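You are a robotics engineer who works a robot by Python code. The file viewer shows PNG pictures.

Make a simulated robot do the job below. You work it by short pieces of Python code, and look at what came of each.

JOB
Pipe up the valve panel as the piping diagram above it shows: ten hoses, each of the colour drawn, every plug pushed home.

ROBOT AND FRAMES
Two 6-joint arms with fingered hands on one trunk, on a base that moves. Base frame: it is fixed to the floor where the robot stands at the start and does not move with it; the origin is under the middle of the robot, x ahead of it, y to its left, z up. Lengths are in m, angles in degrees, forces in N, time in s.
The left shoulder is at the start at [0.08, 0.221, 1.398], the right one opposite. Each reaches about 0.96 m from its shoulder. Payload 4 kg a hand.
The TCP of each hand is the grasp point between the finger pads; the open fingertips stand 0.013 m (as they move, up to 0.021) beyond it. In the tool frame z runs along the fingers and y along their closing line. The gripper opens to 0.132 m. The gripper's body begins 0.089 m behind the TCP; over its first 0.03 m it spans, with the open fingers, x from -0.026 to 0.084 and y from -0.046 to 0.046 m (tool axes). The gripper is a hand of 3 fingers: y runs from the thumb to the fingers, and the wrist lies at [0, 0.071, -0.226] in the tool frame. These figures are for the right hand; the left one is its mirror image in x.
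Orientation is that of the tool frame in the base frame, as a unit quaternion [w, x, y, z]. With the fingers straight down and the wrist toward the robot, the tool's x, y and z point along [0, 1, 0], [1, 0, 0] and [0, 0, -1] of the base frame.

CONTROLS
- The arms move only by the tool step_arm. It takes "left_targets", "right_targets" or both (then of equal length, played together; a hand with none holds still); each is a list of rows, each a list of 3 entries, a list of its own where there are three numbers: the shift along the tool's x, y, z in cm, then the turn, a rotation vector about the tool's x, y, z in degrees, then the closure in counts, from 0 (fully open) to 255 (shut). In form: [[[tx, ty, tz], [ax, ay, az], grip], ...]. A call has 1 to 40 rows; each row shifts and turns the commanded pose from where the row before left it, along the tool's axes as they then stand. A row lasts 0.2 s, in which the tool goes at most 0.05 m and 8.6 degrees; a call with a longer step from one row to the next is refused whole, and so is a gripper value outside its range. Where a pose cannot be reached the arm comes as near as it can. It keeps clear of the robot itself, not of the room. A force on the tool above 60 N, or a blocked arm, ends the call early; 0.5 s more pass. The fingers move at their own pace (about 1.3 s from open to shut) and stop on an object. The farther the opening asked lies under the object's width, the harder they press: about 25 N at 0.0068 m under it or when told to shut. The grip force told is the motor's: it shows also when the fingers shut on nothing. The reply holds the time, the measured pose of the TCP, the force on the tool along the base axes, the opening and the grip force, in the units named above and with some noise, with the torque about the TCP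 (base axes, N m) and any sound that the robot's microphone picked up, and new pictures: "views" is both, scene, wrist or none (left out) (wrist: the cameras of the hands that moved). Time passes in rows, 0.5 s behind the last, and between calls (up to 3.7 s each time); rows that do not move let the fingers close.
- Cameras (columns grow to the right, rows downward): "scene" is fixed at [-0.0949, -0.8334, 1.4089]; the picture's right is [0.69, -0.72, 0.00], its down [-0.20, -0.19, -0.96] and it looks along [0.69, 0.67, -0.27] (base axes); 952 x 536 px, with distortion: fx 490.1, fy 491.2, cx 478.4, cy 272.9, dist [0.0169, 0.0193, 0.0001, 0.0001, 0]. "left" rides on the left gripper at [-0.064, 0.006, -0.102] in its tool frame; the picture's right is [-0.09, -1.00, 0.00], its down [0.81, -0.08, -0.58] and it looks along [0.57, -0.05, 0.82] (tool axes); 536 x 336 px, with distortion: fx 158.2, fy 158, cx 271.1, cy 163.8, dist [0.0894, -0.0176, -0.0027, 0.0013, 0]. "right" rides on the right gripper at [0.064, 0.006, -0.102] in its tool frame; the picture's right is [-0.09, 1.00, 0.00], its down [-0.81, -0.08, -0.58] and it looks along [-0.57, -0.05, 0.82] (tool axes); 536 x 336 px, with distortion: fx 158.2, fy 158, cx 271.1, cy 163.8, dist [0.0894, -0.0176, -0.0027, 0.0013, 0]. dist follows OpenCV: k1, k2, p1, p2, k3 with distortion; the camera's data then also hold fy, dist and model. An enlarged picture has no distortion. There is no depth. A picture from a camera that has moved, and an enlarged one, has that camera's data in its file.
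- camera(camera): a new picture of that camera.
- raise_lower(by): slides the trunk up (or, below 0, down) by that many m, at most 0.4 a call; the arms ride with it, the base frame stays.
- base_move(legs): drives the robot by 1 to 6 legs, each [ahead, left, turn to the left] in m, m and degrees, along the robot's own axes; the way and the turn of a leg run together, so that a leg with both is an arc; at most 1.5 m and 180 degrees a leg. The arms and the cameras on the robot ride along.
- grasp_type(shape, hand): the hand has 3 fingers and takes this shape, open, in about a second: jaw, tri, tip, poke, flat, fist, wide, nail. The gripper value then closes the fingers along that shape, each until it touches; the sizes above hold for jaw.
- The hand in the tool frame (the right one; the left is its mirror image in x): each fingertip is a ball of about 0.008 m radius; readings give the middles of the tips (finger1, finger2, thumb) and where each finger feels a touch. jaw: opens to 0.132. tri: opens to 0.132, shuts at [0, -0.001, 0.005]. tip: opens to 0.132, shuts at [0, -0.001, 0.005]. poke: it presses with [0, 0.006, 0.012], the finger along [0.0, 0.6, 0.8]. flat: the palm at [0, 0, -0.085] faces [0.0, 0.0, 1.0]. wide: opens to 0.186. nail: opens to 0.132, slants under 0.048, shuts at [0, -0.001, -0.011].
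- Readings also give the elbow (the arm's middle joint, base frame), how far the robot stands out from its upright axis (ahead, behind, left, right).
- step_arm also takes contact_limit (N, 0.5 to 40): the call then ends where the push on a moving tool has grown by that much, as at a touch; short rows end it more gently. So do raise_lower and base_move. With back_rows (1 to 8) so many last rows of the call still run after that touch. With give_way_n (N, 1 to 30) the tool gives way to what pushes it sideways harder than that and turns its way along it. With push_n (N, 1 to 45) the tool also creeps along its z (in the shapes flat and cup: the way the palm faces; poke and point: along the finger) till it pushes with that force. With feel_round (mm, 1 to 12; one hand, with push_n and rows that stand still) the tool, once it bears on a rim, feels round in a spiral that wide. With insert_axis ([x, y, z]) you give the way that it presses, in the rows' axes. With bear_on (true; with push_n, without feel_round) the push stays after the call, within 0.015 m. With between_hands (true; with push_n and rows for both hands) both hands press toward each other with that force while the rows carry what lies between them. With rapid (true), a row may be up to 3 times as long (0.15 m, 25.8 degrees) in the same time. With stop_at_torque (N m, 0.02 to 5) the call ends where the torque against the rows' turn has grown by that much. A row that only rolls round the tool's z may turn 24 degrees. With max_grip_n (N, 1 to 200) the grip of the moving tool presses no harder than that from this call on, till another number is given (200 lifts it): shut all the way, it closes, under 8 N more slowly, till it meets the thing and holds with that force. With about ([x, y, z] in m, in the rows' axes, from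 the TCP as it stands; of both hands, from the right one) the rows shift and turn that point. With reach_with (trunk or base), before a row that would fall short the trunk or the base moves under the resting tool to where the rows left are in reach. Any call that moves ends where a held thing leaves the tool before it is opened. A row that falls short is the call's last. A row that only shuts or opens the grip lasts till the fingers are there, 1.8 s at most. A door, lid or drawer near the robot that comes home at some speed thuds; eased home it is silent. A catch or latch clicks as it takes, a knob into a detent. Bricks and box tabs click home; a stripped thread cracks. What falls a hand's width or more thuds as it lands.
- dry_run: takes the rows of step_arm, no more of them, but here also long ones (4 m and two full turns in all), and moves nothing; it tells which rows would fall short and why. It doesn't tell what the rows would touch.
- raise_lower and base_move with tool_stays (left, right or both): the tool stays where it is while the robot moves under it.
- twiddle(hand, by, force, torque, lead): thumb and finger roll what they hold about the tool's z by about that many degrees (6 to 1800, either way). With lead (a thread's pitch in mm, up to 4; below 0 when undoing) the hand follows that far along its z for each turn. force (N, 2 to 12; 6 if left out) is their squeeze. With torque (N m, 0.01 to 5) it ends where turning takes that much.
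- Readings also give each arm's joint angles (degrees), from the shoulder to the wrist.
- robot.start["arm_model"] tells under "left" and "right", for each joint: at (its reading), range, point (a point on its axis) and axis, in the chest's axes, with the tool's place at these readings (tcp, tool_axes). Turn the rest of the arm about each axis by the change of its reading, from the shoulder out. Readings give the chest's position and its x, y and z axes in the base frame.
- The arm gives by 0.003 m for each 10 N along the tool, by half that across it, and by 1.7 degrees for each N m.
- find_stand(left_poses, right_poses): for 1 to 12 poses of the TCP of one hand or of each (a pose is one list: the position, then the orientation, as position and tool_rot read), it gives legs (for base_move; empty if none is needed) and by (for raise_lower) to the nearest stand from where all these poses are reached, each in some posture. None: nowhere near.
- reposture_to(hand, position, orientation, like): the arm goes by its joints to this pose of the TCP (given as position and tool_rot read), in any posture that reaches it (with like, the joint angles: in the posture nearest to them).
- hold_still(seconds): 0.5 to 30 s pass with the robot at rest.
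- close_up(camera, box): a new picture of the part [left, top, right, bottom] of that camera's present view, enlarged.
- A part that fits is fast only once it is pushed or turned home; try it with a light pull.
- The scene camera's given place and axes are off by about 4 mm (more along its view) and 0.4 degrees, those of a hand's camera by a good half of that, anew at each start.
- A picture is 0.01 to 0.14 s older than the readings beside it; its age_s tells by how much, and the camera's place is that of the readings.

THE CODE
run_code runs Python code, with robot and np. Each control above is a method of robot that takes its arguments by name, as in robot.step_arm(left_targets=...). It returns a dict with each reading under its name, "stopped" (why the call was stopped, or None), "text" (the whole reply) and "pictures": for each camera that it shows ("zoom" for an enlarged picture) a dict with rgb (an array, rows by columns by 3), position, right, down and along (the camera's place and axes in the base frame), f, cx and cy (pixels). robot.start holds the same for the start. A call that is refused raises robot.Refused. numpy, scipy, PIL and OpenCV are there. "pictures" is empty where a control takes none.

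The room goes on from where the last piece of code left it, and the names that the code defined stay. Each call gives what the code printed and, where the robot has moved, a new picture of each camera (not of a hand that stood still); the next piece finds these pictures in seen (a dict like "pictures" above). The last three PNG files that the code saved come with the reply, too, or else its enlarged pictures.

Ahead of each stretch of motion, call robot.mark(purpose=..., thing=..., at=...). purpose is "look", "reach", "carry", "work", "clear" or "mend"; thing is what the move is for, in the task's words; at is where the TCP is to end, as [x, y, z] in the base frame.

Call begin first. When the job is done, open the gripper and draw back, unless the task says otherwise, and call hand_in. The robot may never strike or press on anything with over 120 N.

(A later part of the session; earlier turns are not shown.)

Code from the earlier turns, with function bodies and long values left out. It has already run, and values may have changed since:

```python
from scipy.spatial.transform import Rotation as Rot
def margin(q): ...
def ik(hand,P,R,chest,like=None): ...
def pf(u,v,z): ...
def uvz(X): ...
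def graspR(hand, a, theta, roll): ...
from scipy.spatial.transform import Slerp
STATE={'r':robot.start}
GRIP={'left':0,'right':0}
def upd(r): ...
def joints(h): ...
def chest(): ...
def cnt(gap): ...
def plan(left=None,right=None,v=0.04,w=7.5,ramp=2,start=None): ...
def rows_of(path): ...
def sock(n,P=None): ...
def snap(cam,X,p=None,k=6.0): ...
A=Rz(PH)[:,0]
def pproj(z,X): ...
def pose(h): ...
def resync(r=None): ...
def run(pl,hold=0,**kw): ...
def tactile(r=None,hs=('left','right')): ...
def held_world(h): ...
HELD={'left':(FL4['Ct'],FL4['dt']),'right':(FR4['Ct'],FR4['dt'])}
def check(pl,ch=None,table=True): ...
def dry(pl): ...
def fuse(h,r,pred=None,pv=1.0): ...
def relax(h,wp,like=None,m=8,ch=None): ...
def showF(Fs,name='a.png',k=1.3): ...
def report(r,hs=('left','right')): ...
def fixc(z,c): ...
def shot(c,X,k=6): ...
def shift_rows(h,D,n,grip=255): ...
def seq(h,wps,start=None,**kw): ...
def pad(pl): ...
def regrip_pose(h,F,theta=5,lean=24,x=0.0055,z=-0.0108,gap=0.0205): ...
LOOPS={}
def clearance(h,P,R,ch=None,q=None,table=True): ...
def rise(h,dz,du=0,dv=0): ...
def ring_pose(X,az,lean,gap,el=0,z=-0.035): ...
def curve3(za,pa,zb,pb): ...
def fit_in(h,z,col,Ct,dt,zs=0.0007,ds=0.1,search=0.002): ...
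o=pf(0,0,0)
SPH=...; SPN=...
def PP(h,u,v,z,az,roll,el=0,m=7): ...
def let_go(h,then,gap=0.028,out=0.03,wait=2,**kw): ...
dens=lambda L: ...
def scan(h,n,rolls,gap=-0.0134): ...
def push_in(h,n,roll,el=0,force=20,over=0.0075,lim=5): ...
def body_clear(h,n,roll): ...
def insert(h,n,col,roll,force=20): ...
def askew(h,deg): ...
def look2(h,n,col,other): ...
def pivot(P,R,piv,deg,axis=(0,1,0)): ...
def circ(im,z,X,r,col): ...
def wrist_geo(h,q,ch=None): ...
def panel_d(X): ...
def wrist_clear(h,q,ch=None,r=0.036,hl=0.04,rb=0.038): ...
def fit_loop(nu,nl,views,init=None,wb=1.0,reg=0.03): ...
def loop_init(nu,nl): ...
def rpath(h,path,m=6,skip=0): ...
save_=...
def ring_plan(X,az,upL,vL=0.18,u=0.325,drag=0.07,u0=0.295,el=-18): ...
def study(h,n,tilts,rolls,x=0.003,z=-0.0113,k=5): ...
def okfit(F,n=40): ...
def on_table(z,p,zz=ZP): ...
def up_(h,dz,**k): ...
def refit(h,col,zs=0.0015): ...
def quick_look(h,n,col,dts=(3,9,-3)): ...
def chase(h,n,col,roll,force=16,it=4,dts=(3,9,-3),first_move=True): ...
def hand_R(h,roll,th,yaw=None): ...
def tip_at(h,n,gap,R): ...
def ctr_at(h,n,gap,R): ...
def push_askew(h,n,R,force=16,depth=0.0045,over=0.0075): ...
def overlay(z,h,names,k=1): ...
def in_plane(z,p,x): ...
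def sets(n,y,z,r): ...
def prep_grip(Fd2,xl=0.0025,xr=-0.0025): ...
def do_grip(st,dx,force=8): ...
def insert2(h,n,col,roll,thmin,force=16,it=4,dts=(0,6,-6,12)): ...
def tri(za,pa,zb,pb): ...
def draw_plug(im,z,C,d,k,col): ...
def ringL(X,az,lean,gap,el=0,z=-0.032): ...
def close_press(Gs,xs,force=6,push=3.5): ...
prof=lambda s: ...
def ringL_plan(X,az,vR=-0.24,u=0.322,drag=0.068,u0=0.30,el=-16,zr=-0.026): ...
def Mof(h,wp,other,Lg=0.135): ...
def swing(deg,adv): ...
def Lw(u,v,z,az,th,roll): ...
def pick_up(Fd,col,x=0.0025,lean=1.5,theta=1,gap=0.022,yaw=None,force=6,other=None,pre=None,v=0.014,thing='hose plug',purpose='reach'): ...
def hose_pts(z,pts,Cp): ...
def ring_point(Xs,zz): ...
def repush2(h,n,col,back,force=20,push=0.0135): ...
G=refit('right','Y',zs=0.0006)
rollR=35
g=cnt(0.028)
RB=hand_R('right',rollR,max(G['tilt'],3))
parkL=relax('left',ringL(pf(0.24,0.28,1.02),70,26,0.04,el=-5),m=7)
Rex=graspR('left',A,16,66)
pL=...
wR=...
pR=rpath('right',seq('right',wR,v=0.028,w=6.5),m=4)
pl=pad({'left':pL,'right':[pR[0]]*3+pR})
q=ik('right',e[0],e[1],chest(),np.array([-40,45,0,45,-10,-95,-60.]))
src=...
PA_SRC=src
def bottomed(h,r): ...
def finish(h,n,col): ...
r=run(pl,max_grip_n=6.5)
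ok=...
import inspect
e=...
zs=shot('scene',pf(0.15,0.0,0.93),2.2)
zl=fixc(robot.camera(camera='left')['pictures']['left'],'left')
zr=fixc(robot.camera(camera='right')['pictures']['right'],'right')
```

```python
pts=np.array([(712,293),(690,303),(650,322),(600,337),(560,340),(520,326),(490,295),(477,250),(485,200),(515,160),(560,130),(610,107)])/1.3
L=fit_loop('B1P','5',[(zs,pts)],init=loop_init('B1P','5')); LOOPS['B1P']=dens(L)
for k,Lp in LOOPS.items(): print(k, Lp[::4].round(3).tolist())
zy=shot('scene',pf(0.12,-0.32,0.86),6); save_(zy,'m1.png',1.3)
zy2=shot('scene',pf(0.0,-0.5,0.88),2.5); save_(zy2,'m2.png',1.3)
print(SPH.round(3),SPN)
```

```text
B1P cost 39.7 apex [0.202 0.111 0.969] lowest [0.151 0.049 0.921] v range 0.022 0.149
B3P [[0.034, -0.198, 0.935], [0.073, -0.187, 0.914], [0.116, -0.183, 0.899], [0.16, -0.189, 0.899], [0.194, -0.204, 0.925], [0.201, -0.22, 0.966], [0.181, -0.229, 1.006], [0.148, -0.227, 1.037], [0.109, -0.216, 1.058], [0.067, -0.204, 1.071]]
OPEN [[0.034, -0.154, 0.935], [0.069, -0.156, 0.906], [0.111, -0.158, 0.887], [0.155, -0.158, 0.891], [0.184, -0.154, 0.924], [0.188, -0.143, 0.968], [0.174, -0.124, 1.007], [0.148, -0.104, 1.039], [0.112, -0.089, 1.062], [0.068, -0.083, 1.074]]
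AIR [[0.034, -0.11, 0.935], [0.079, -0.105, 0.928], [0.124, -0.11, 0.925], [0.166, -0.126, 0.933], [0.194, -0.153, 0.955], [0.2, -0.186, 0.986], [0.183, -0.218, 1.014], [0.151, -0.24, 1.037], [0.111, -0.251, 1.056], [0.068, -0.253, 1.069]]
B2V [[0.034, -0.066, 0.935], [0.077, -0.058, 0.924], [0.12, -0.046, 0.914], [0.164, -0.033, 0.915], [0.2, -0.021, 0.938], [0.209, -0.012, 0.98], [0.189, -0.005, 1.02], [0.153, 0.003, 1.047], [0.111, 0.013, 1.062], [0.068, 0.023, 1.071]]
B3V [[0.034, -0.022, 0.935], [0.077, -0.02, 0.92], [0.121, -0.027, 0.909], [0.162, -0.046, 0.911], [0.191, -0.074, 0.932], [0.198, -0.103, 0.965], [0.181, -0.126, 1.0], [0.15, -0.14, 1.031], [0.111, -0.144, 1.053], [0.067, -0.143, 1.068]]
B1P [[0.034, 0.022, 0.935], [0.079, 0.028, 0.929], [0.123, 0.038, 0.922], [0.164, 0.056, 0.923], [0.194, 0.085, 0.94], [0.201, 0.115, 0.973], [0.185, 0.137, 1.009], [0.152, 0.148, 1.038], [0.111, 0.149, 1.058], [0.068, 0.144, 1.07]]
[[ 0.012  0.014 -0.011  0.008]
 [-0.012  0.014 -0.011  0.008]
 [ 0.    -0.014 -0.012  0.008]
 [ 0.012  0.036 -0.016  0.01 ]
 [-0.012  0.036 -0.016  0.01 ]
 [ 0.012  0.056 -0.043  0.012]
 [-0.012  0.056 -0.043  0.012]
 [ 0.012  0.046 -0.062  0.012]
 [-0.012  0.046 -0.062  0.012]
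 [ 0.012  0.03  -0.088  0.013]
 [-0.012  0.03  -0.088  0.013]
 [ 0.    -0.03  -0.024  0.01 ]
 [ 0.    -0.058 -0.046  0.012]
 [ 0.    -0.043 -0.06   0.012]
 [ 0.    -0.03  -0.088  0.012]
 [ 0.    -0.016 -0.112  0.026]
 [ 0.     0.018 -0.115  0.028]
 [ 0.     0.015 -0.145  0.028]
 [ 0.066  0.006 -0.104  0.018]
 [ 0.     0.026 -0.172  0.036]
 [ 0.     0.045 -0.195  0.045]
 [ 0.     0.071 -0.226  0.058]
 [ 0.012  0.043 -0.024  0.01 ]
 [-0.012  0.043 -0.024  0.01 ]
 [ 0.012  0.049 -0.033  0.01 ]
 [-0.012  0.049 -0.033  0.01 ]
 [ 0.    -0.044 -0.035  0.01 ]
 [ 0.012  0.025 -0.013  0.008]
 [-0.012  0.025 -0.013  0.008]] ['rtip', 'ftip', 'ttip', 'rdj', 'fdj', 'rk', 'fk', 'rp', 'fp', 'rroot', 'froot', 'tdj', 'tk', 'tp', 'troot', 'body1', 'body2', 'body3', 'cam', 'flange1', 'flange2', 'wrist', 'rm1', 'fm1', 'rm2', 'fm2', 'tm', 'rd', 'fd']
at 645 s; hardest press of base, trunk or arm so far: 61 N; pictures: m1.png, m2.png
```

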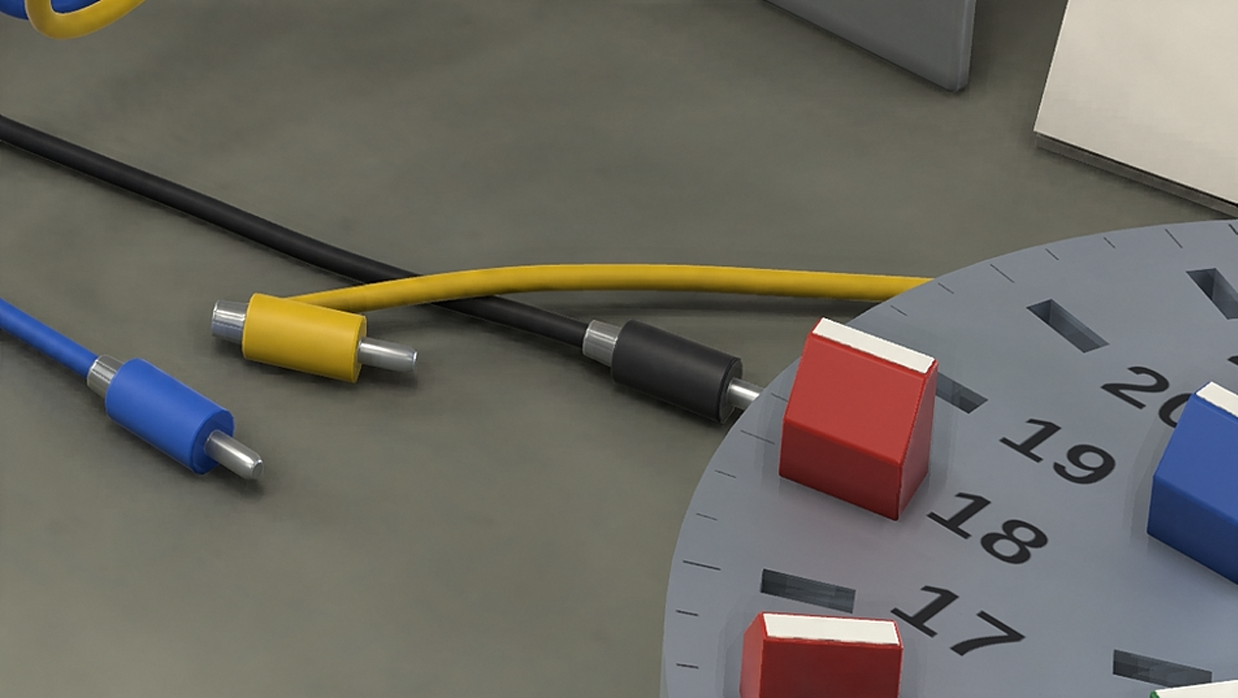

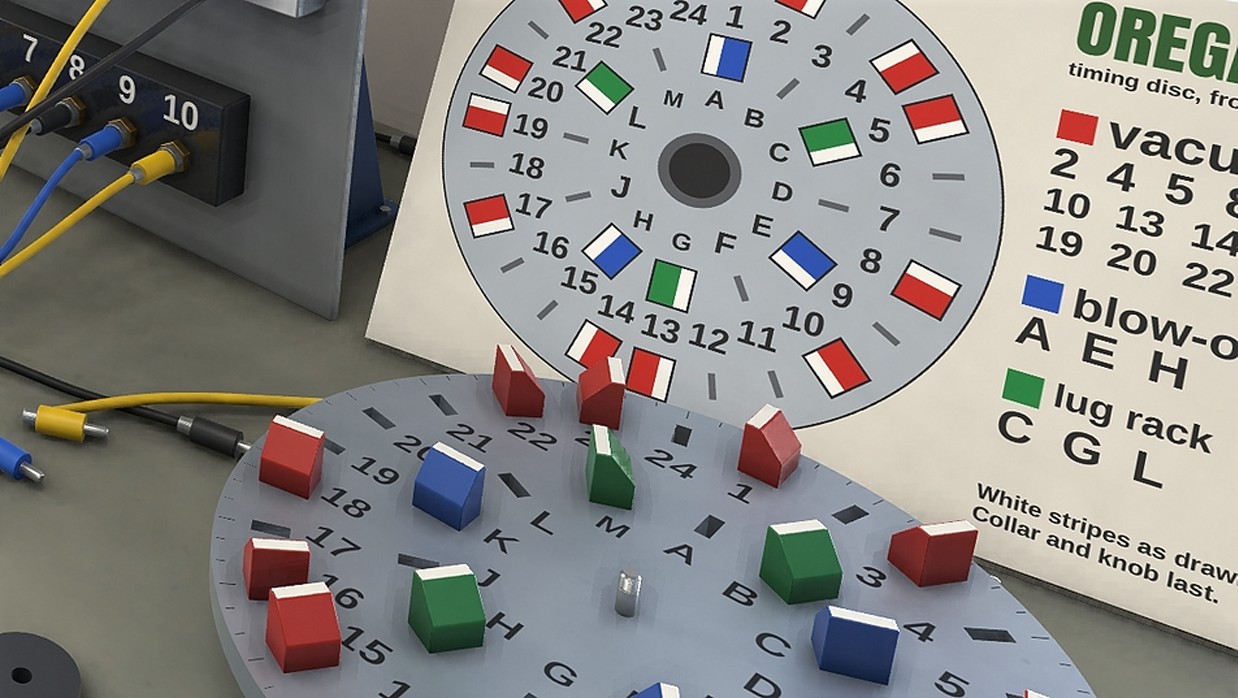

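```python
yp=[(300,300),(400,290),(500,277),(600,273),(700,274),(800,280),(930,290)]
for p,zz in zip(yp,[0.857,0.859,0.861,0.861,0.859,0.857,0.854]): print(p,uvz(on_table(zy,np.array(p)/1.3,zz)))
print('shadow',[uvz(on_table(zy,np.array(p)/1.3,0.85)) for p in[(600,310),(700,305),(800,303)]])
print('K1',[uvz(on_table(zy,np.array(p)/1.3,zz)) for p,zz in[((300,245),0.853),((450,295),0.854),((595,340),0.8575),((680,372),0.8575),((755,397),0.8575)]])
print('Yplug',[uvz(on_table(zy,np.array(p)/1.3,0.8575)) for p in[(213,318),(305,338),(417,358)]])
print('B3',[uvz(on_table(zy,np.array(p)/1.3,0.8575)) for p in[(95,370),(170,415),(260,467)]])
Xh=pf(0.112,-0.312,0.905)
for az in(-45,-55,-65):
  for lean in(12,18,24):
    w=ring_pose(pf(0.108,-0.312,0.861),az,lean,0.024,z=-0.011); q=ik('right',w[0],w[1],chest(),joints('right'))
    print(az,lean,None if q is None else (round(margin(q)),q.round(0),clearance('right',w[0],w[1],q=q)[:5]))
```

```text
(300, 300) [ 0.1599 -0.258   0.857 ]
(400, 290) [ 0.1411 -0.2723  0.859 ]
(500, 277) [ 0.1213 -0.2857  0.861 ]
(600, 273) [ 0.1019 -0.2997  0.861 ]
(700, 274) [ 0.0816 -0.3133  0.859 ]
(800, 280) [ 0.0628 -0.3281  0.857 ]
(930, 290) [ 0.0385 -0.3477  0.854 ]
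shadow [array([ 0.1003, -0.2993,  0.85  ]), array([ 0.0805, -0.3132,  0.85  ]), array([ 0.0615, -0.3278,  0.85  ])]
K1 [array([ 0.1393, -0.2393,  0.853 ]), array([ 0.1278, -0.2765,  0.854 ]), array([ 0.1192, -0.3123,  0.8575]), array([ 0.1137, -0.3321,  0.8575]), array([ 0.108 , -0.3485,  0.8575])]
Yplug [array([ 0.1812, -0.2503,  0.8575]), array([ 0.1703, -0.2691,  0.8575]), array([ 0.156 , -0.2906,  0.8575])]
B3 [array([ 0.216 , -0.2467,  0.8575]), array([ 0.2143, -0.269 ,  0.8575]), array([ 0.212 , -0.2942,  0.8575])]
-45 12 (23, array([  1.,  13.,   0.,  59., -20., -92., -43.]), [(-13.9, 'loopAIR', 'wrist'), (1.0, 'table', 'ttip'), (9.0, 'pAIR', 'wrist'), (24.3, 'loopB3P', 'wrist'), (30.7, 'disc', 'tk')])
-45 18 (26, array([  3.,  10.,   0.,  63., -16., -89., -45.]), [(-0.5, 'table', 'ttip'), (4.5, 'loopAIR', 'wrist'), (29.3, 'disc', 'tk'), (32.3, 'pAIR', 'wrist'), (37.8, 'loopB3P', 'wrist')])
-45 24 (30, array([  5.,   7.,   0.,  67., -12., -85., -48.]), [(-2.0, 'table', 'ttip'), (22.5, 'loopAIR', 'wrist'), (22.6, 'disc', 'body1'), (51.6, 'loopB3P', 'wrist'), (55.6, 'pAIR', 'wrist')])
-55 12 (20, array([  1.,  14.,   0.,  58., -16., -95., -34.]), [(-11.6, 'loopAIR', 'wrist'), (1.0, 'table', 'ttip'), (8.7, 'pAIR', 'wrist'), (27.9, 'loopB3P', 'wrist'), (37.7, 'sAIR', 'wrist')])
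-55 18 (24, array([  3.,  10.,   0.,  63., -13., -91., -36.]), [(-0.5, 'table', 'ttip'), (4.6, 'loopAIR', 'wrist'), (32.3, 'pAIR', 'wrist'), (35.8, 'disc', 'body1'), (37.9, 'loopB3P', 'wrist')])
-55 24 (28, array([  5.,   7.,   0.,  67., -10., -87., -38.]), [(-2.0, 'table', 'ttip'), (20.3, 'loopAIR', 'wrist'), (30.1, 'disc', 'body1'), (44.3, 'loopB3P', 'cam'), (55.7, 'pAIR', 'wrist')])
-65 12 (18, array([  2.,  14.,   0.,  58., -12., -97., -25.]), [(-8.5, 'loopAIR', 'wrist'), (1.0, 'table', 'ttip'), (9.5, 'pAIR', 'wrist'), (31.8, 'loopB3P', 'wrist'), (37.2, 'sAIR', 'wrist')])
-65 18 (22, array([  3.,  10.,   0.,  63., -10., -93., -27.]), [(-0.5, 'table', 'ttip'), (4.7, 'loopAIR', 'wrist'), (32.3, 'pAIR', 'wrist'), (38.1, 'loopB3P', 'wrist'), (42.7, 'disc', 'body1')])
-65 24 (27, array([  5.,   6.,   0.,  68.,  -8., -88., -28.]), [(-2.0, 'table', 'ttip'), (17.7, 'loopAIR', 'wrist'), (38.5, 'disc', 'body1'), (39.5, 'loopB3P', 'cam'), (55.3, 'pAIR', 'wrist')])
at 645 s; hardest press of base, trunk or arm so far: 61 N; pictures: none, as the robot has not moved
```

```python
Hh=ring_pose(pf(0.092,-0.312,0.905),-42,23,0.026,z=-0.011)
w=[ring_pose(pf(0.10,0.10,1.125),-20,30,0.03,z=-0.011),ring_pose(pf(0.19,-0.08,1.115),-35,25,0.03,z=-0.011),ring_pose(pf(0.215,-0.25,1.075),-42,24,0.028,z=-0.011),ring_pose(pf(0.165,-0.325,0.99),-42,24,0.026,z=-0.011),Hh]
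p=rpath('right',let_go('right',w,gap=0.026,v=0.034),m=4,skip=4); pl={'right':p}; check(pl); print(dry(pl))
q=joints('right')
for i,x in enumerate(p):
    q2=ik('right',x[0],x[1],chest(),q); q=q if q2 is None else q2
    print(i,uvz(x[0]),x[2],round(margin(q)),[c for c in clearance('right',x[0],x[1],q=q)[:3]])
```

```text
right rows 27 min margin 4 at 7 jump 12 end q [  5.   8.   0.  74. -13. -92. -52.] clear [(-4.0, 'sB1P', 'ftip', 0), (-2.1, 'pB1P', 'ttip', 2), (0.1, 'upblock', 'fdj', 0), (1.3, 'sGAUGE', 'tm', 0)]
hands apart 0.164
True
0 [0.0062 0.1486 1.0645] 255 25 [(-4.0, 'sB1P', 'ftip'), (-2.0, 'pB1P', 'ttip'), (0.1, 'upblock', 'fdj')]
1 [0.0167 0.1486 1.0645] 255 24 [(-2.0, 'pB1P', 'ttip'), (0.3, 'sB1P', 'ftip'), (4.9, 'loopB1P', 'rtip')]
2 [0.0187 0.148  1.0654] 205 23 [(-2.1, 'pB1P', 'ttip'), (1.9, 'sB1P', 'ftip'), (4.2, 'loopB1P', 'rtip')]
3 [0.0187 0.1474 1.0662] 205 23 [(-2.1, 'pB1P', 'ttip'), (1.9, 'sB1P', 'ftip'), (4.1, 'loopB1P', 'rtip')]
4 [0.0198 0.1412 1.0755] 205 21 [(2.1, 'pB1P', 'ttip'), (5.7, 'sB1P', 'ftip'), (6.4, 'loopB1P', 'rtip')]
5 [0.027  0.1295 1.0918] 204 16 [(17.3, 'pB2V', 'tk'), (19.1, 'pB1P', 'ttip'), (20.3, 'loopB2V', 'tk')]
6 [0.0546 0.1195 1.1062] 201 7 [(33.3, 'loopB2V', 'tk'), (39.0, 'pB1P', 'ftip'), (39.1, 'pB2V', 'tk')]
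7 [0.086  0.1105 1.1143] 198 4 [(42.9, 'loopB2V', 'tk'), (58.7, 'loopB1P', 'ftip'), (62.1, 'pB1P', 'ftip')]
8 [0.1135 0.0929 1.1153] 197 4 [(44.9, 'loopB2V', 'tk'), (75.9, 'loopB1P', 'rtip'), (88.9, 'pB1P', 'ftip')]
9 [0.134  0.0662 1.1143] 197 4 [(48.4, 'loopB2V', 'tm'), (97.6, 'loopB1P', 'rtip'), (97.7, 'loopOPEN', 'tk')]
10 [0.1497 0.0364 1.1129] 197 4 [(52.1, 'loopB2V', 'tdj'), (85.3, 'loopOPEN', 'tk'), (108.0, 'pB2V', 'ftip')]
11 [0.1626 0.0053 1.1111] 197 5 [(56.5, 'loopB2V', 'ttip'), (76.7, 'loopOPEN', 'tk'), (103.8, 'loopB3V', 'tk')]
12 [ 0.1734 -0.0266  1.109 ] 197 6 [(71.1, 'loopB2V', 'ttip'), (74.8, 'loopOPEN', 'tm'), (90.2, 'loopB3V', 'tk')]
13 [ 0.1828 -0.0589  1.1065] 197 7 [(72.5, 'loopOPEN', 'ttip'), (85.5, 'loopB3V', 'tk'), (88.5, 'loopB2V', 'rtip')]
14 [ 0.1911 -0.0914  1.1034] 197 8 [(72.0, 'loopOPEN', 'ttip'), (82.8, 'loopB3V', 'tdj'), (100.5, 'loopAIR', 'tk')]
15 [ 0.1986 -0.124   1.0988] 198 9 [(79.2, 'loopB3V', 'ttip'), (79.7, 'loopOPEN', 'ttip'), (89.9, 'loopAIR', 'tk')]
16 [ 0.2051 -0.1565  1.0928] 199 9 [(82.9, 'loopAIR', 'tdj'), (83.8, 'loopB3V', 'ftip'), (89.9, 'loopB3P', 'tdj')]
17 [ 0.2101 -0.189   1.085 ] 200 8 [(71.3, 'loopAIR', 'ttip'), (76.9, 'loopB3P', 'ttip'), (91.6, 'loopB3V', 'ftip')]
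18 [ 0.2128 -0.2211  1.0752] 200 8 [(64.3, 'loopAIR', 'ttip'), (67.1, 'loopB3P', 'ftip'), (99.9, 'loopB3V', 'rdj')]
19 [ 0.2112 -0.2521  1.0622] 201 6 [(54.2, 'loopAIR', 'ftip'), (59.5, 'loopB3P', 'ftip'), (107.9, 'loopB3V', 'rdj')]
20 [ 0.2023 -0.279   1.0442] 202 5 [(42.5, 'loopAIR', 'fdj'), (51.2, 'loopB3P', 'rdj'), (116.2, 'loopB3V', 'rdj')]
21 [ 0.1892 -0.3015  1.0227] 203 4 [(35.4, 'loopAIR', 'rdj'), (43.3, 'loopB3P', 'rdj'), (92.4, 'disc', 'tk')]
22 [ 0.1734 -0.318   0.998 ] 204 6 [(33.2, 'loopAIR', 'rk'), (48.0, 'loopB3P', 'rm1'), (65.0, 'disc', 'tk')]
23 [ 0.1555 -0.321   0.97  ] 205 10 [(29.5, 'loopAIR', 'rk'), (38.7, 'disc', 'tk'), (46.6, 'loopB3P', 'rk')]
24 [ 0.1348 -0.3183  0.9435] 205 14 [(21.4, 'disc', 'tk'), (42.2, 'loopAIR', 'rk'), (56.8, 'loopB3P', 'rk')]
25 [ 0.1124 -0.3144  0.9187] 205 18 [(20.5, 'disc', 'tk'), (46.7, 'loopAIR', 'cam'), (47.2, 'loopB3P', 'cam')]
26 [ 0.0969 -0.3109  0.9027] 205 21 [(24.1, 'disc', 'tk'), (44.2, 'loopB3P', 'cam'), (44.8, 'loopAIR', 'cam')]
27 [ 0.0891 -0.3088  0.8949] 205 23 [(26.2, 'disc', 'tk'), (39.3, 'loopAIR', 'wrist'), (42.3, 'table', 'ttip')]
at 645 s; hardest press of base, trunk or arm so far: 61 N; pictures: scene
```

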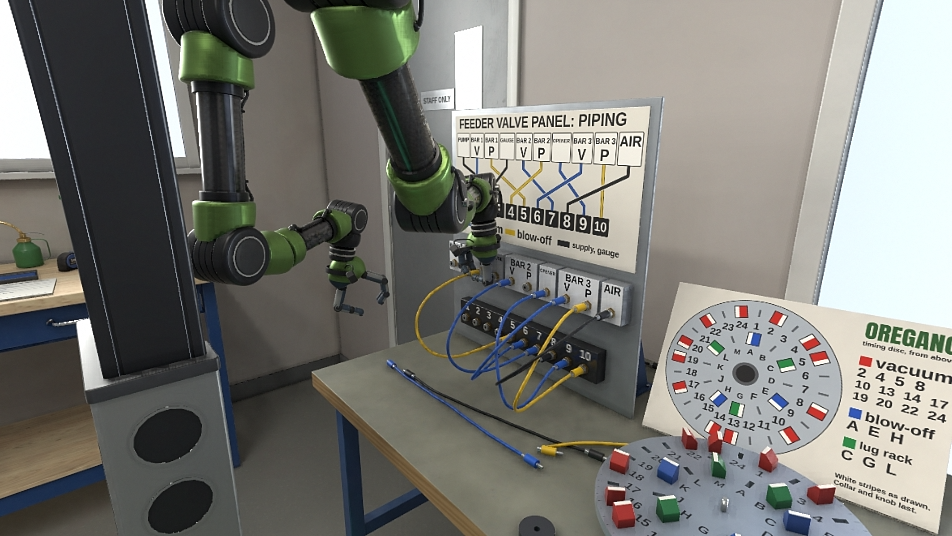

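```python
robot.mark(purpose='clear',thing='yellow hose BAR 1 P to 5',at=p[5][0].round(3).tolist())
rows=rows_of(p)
robot.mark(purpose='reach',thing='yellow hose for BAR 2 P to 4',at=Hh[0].round(3).tolist())
r=run(pl,max_grip_n=6.5)
zr=shot('right',pf(0.115,-0.30,0.86),2.2); save_(zr,'m1.png',2)
zy=shot('scene',pf(0.12,-0.32,0.87),6); save_(zy,'m2.png',1.3)
```

```text
t 651.1 stopped None chest z 1.5835 ['hardest press of base, trunk or arm so far: 61 N']
  right uvz [ 0.0939 -0.3119  0.895 ] F [0.4, 0.2, 0.3] M [0.03, 0.03, 0.01] gap 0.0273 gf 0.0 q [5, 6, 0, 77, -13, -92, -52]
  err right [-5.1 -2.6  0.1] mm 0.70 deg
at 651 s; hardest press of base, trunk or arm so far: 61 N; pictures: scene, right, m1.png, m2.png
```

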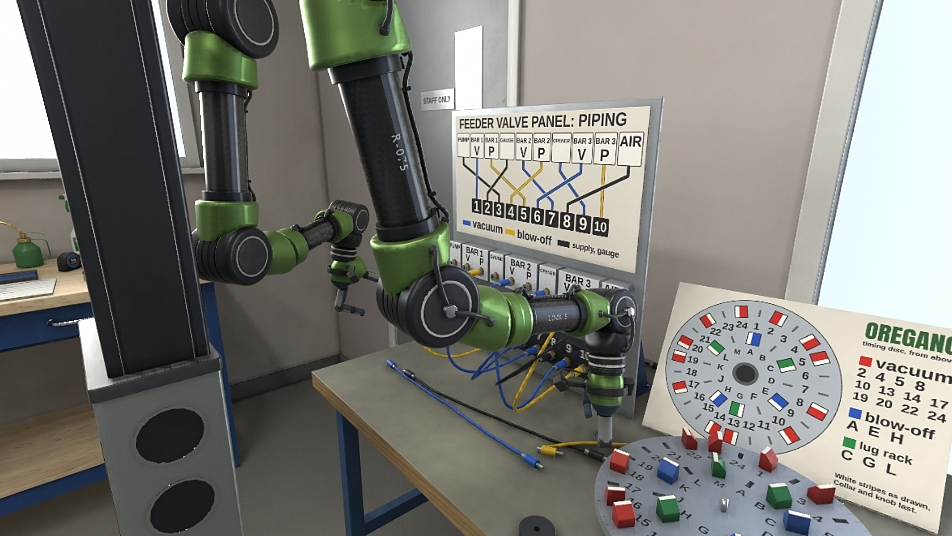

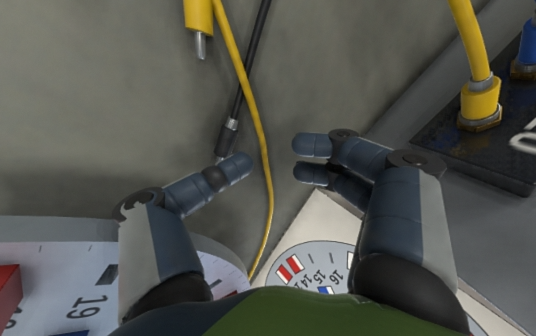

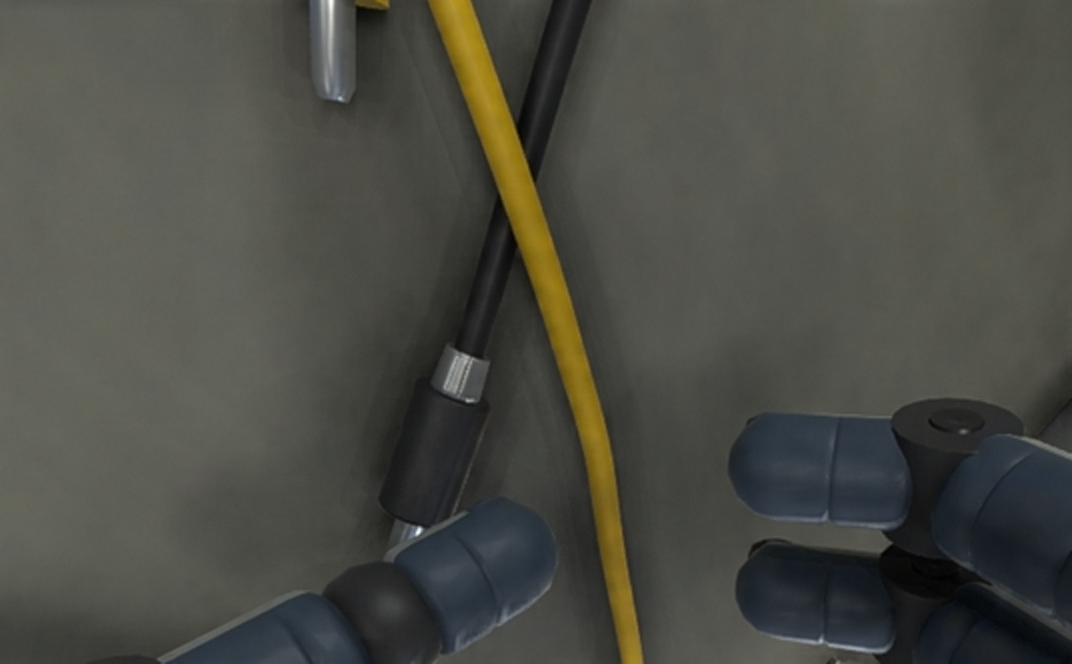

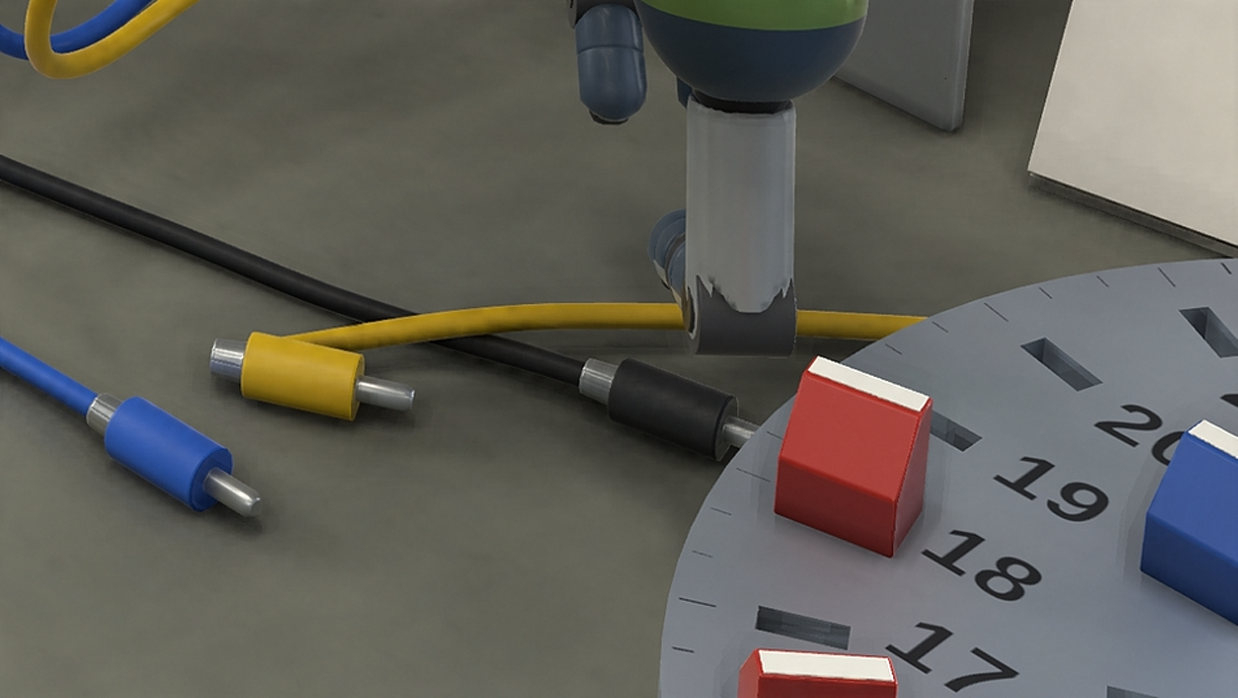

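```python
pa=np.array([(462,20),(495,130),(535,250),(570,360),(597,450),(612,560),(628,655)])/2
pb=np.array([(290,345),(400,329),(500,318),(600,315),(680,316),(800,322),(920,328)])/1.3
Xs=curve3(zr,pa,zy,pb)
print('K1',[uvz(on_table(zr,np.array(p)/2,0.8575)) for p in[(460,370),(432,460),(405,535)]])
zf=fixc(robot.camera(camera='right')['pictures']['right'],'right')
print([uvz(on_table(zf,p,0.853)) for p in[(265,160),(271,195),(269,225),(262,250),(252,272)]])
save_(shot('right',pf(0.0,-0.45,0.86),3),'m1.png',2)
```

```text
[ 0.1493 -0.2709  0.8608] 0.1
[ 0.1377 -0.2793  0.8623] 0.1
[ 0.1219 -0.2895  0.8627] 0.2
[ 0.1041 -0.301   0.8616] 0.2
[ 0.0862 -0.3127  0.8599] 0.2
[ 0.0643 -0.3325  0.8592] 0.2
[ 0.0435 -0.3518  0.862 ] 3.8
K1 [array([ 0.119 , -0.315 ,  0.8575]), array([ 0.1135, -0.333 ,  0.8575]), array([ 0.1091, -0.3498,  0.8575])]
[array([ 0.0647, -0.3294,  0.853 ]), array([ 0.0225, -0.3659,  0.853 ]), array([-0.0145, -0.4124,  0.853 ]), array([-0.0423, -0.463 ,  0.853 ]), array([-0.0622, -0.5158,  0.853 ])]
at 651 s; hardest press of base, trunk or arm so far: 61 N; pictures: m1.png
```

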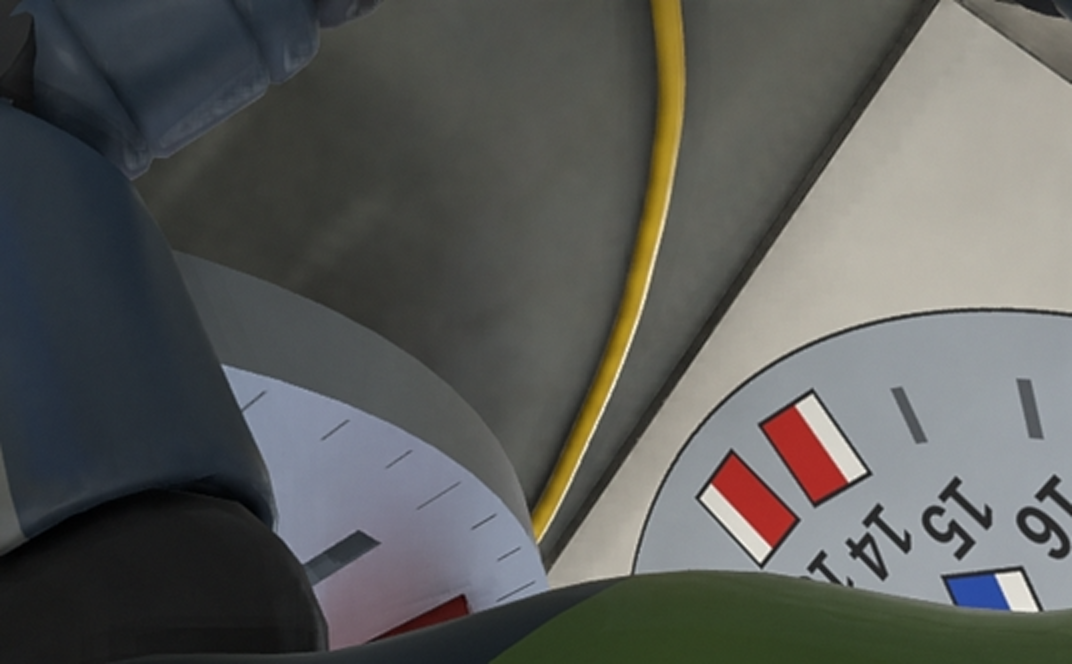

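```python
Xp=pf(0.1165,-0.293,0.8624); az=-33.5
e=ring_pose(Xp,az,20,0.017,z=-0.0088)
R=e[1]; w_=0.017/2+0.008
print('thumb nail z',(e[0]+R@[0,-w_,-0.002])[2],'finger nail',(e[0]+R@[0,w_-0.003,-0.002])[2])
pl=plan(right=[(e[0]+[0,0,0.02],e[1],e[2]),(e[0]+[0,0,0.008],e[1],e[2]),e],v=0.012,ramp=1); check(pl)
if dry(pl):
    robot.mark(purpose='reach',thing='yellow hose for BAR 2 P to 4',at=e[0].round(3).tolist())
    r=run(pl,contact_limit=6) if False else run(pl)
    zr=shot('right',Xp,3.2); save_(zr,'m1.png',2)
    P,R=pose('right'); print(pproj(zr,np.array([Xp,P+R@[0,0,-0.011]]))*2)
    zy=shot('scene',pf(0.12,-0.30,0.87),6); save_(zy,'m2.png',1.3)
```

```text
thumb nail z 0.8503667578137823 finger nail 0.8606273621135524
right rows 6 min margin 23 at 0 jump 3 end q [  1.   6.   0.  69. -17. -86. -55.] clear [(-1.1, 'loopAIR', 'wrist', 6), (2.4, 'table', 'ttip', 6), (23.4, 'disc', 'tk', 0), (27.3, 'loopB3P', 'wrist', 6)]
hands apart 0.479
t 653.0 stopped None chest z 1.5838 ['hardest press of base, trunk or arm so far: 61 N']
  right uvz [ 0.1152 -0.2901  0.8552] F [-0.7, -1.7, 6.7] M [-0.1, 0.06, 0.01] gap 0.0169 gf 0.1 q [1, 6, 0, 70, -17, -87, -55]
  err right [-0.3  0.4  1. ] mm 0.48 deg
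[[535.8187 328.2201]
 [540.2349 339.4927]]
at 653 s; hardest press of base, trunk or arm so far: 61 N; pictures: scene, right, m1.png, m2.png
```

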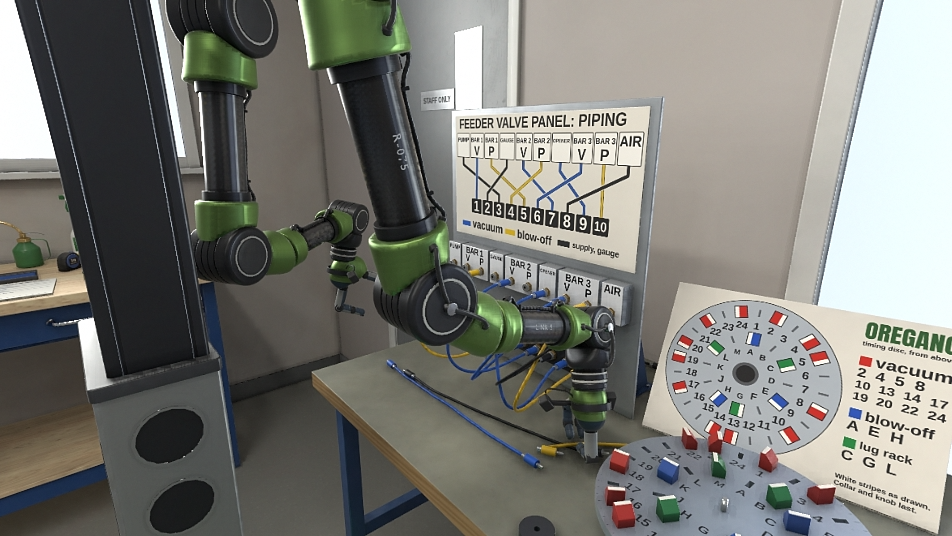

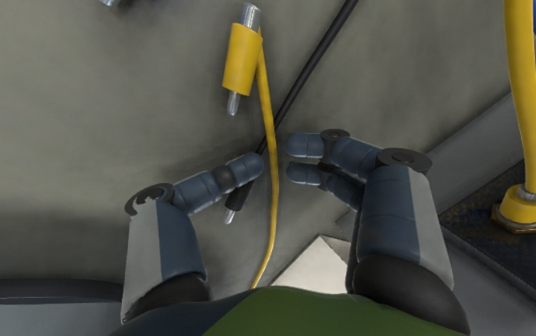

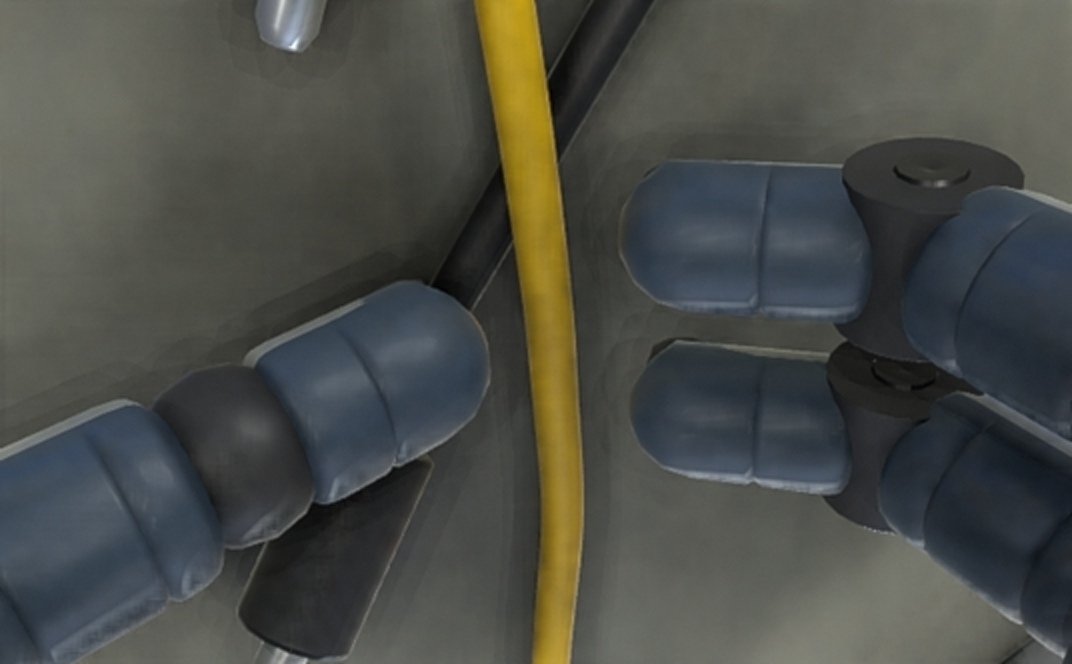

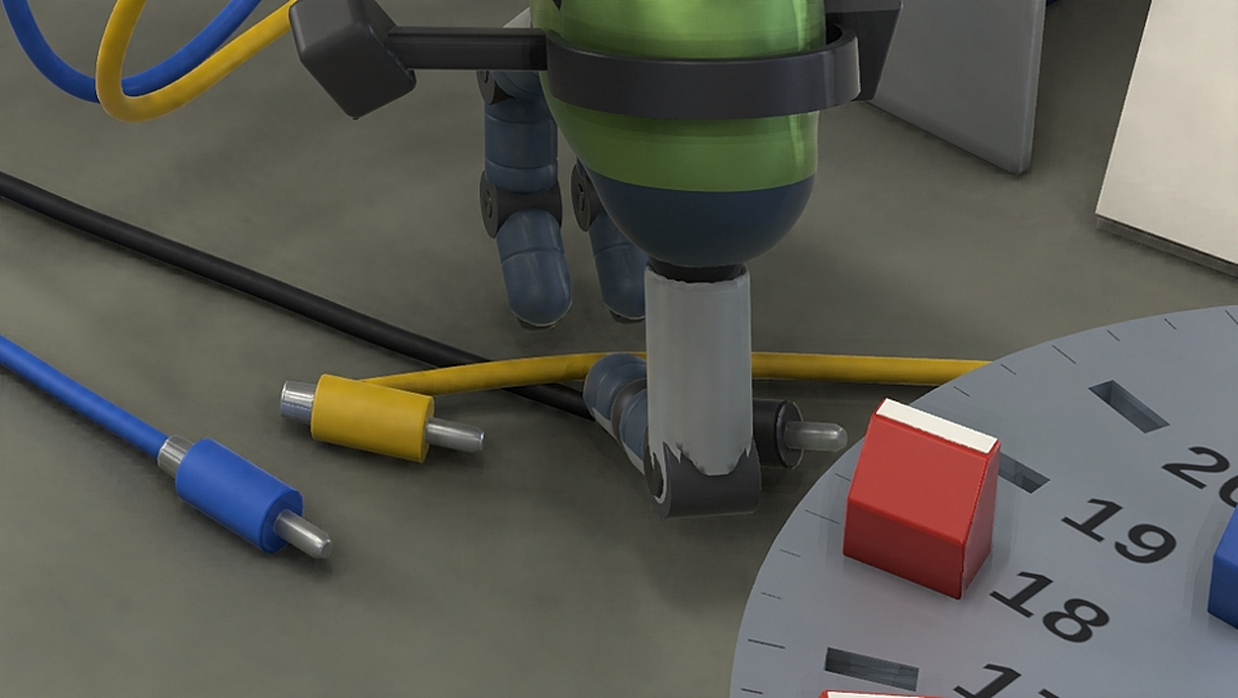

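```python
rows=shift_rows('right',[0,0,0.0012],1,GRIP['right'])+[[[0,0,0],[0,0,0],255]]*2
r=upd(robot.step_arm(right_targets=rows,max_grip_n=6)); GRIP['right']=255; fuse('right',r); report(r,['right']); tactile(hs=['right']); print(r['right_fingertips'])
zr=shot('right',Xp,3.2); save_(zr,'m1.png',2)
zy=shot('scene',pf(0.12,-0.30,0.87),6); save_(zy,'m2.png',1.3)
```

```text
t 654.5 stopped None chest z 1.5839 ['left_mean force: [-0.04, 0.39, -0.1]', 'right_mean force: [0.54, -0.34, 4.09]', 'hardest press of base, trunk or arm so far: 61 N']
  right uvz [ 0.1146 -0.2899  0.8567] F [0.7, -0.5, 3.6] M [0.03, 0.06, 0.01] gap 0.0003 gf 5.5 q [1, 6, 0, 70, -17, -87, -55]
  right gf 5.5 gap 0.0003 touch None
[[0.0116, 0.0066, -0.0095], [-0.0123, 0.0063, -0.0102], [-0.0006, -0.0063, -0.0113]]
at 655 s; hardest press of base, trunk or arm so far: 61 N; pictures: scene, right, m1.png, m2.png
```

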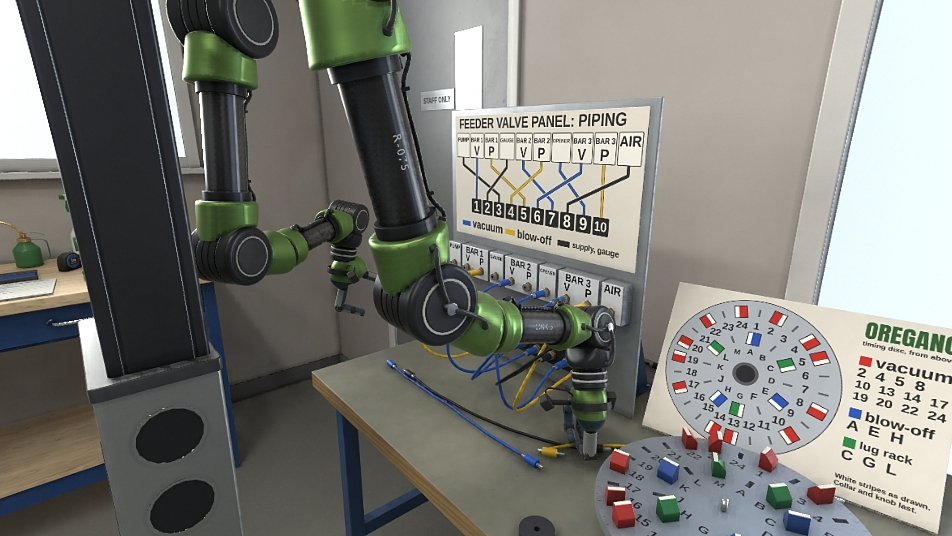

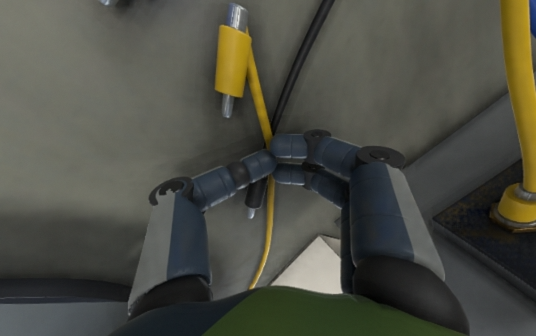

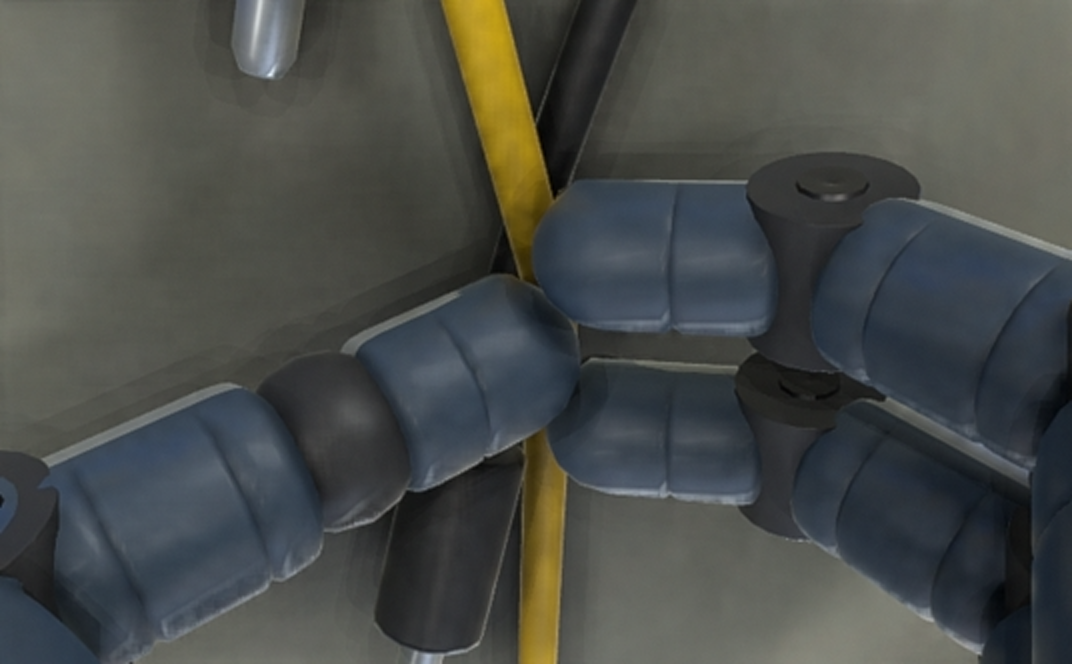

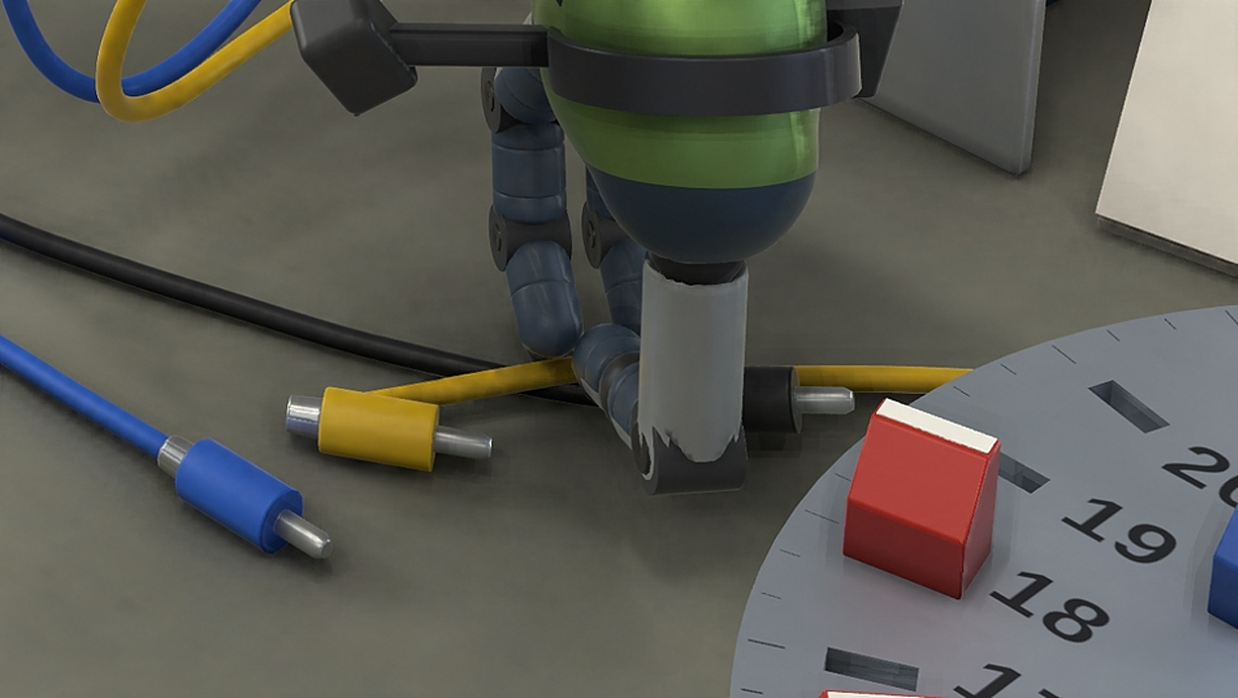

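```python
robot.mark(purpose='carry',thing='yellow hose out from behind the disc',at=(pose('right')[0]+pf(0.012,0,0.02)-o).round(3).tolist())
pl=plan(right=[rise('right',0.008,0.002),rise('right',0.02,0.012)],v=0.008,ramp=0); r=run(pl); tactile(hs=['right'])
zr=shot('right',Xp,2.8); save_(zr,'m1.png',2)
zy=shot('scene',pf(0.12,-0.30,0.87),6); save_(zy,'m2.png',1.3)
```

```text
t 656.8 stopped None chest z 1.5839 ['hardest press of base, trunk or arm so far: 61 N']
  right uvz [ 0.1272 -0.2896  0.8756] F [-0.1, -0.7, -0.3] M [-0.03, 0.02, 0.0] gap 0.0003 gf 5.8 q [1, 3, 0, 77, -17, -91, -56]
  err right [-0.6  0.3 -1.1] mm 0.05 deg
  right gf 5.8 gap 0.0003 touch None
at 657 s; hardest press of base, trunk or arm so far: 61 N; pictures: scene, right, m1.png, m2.png
```

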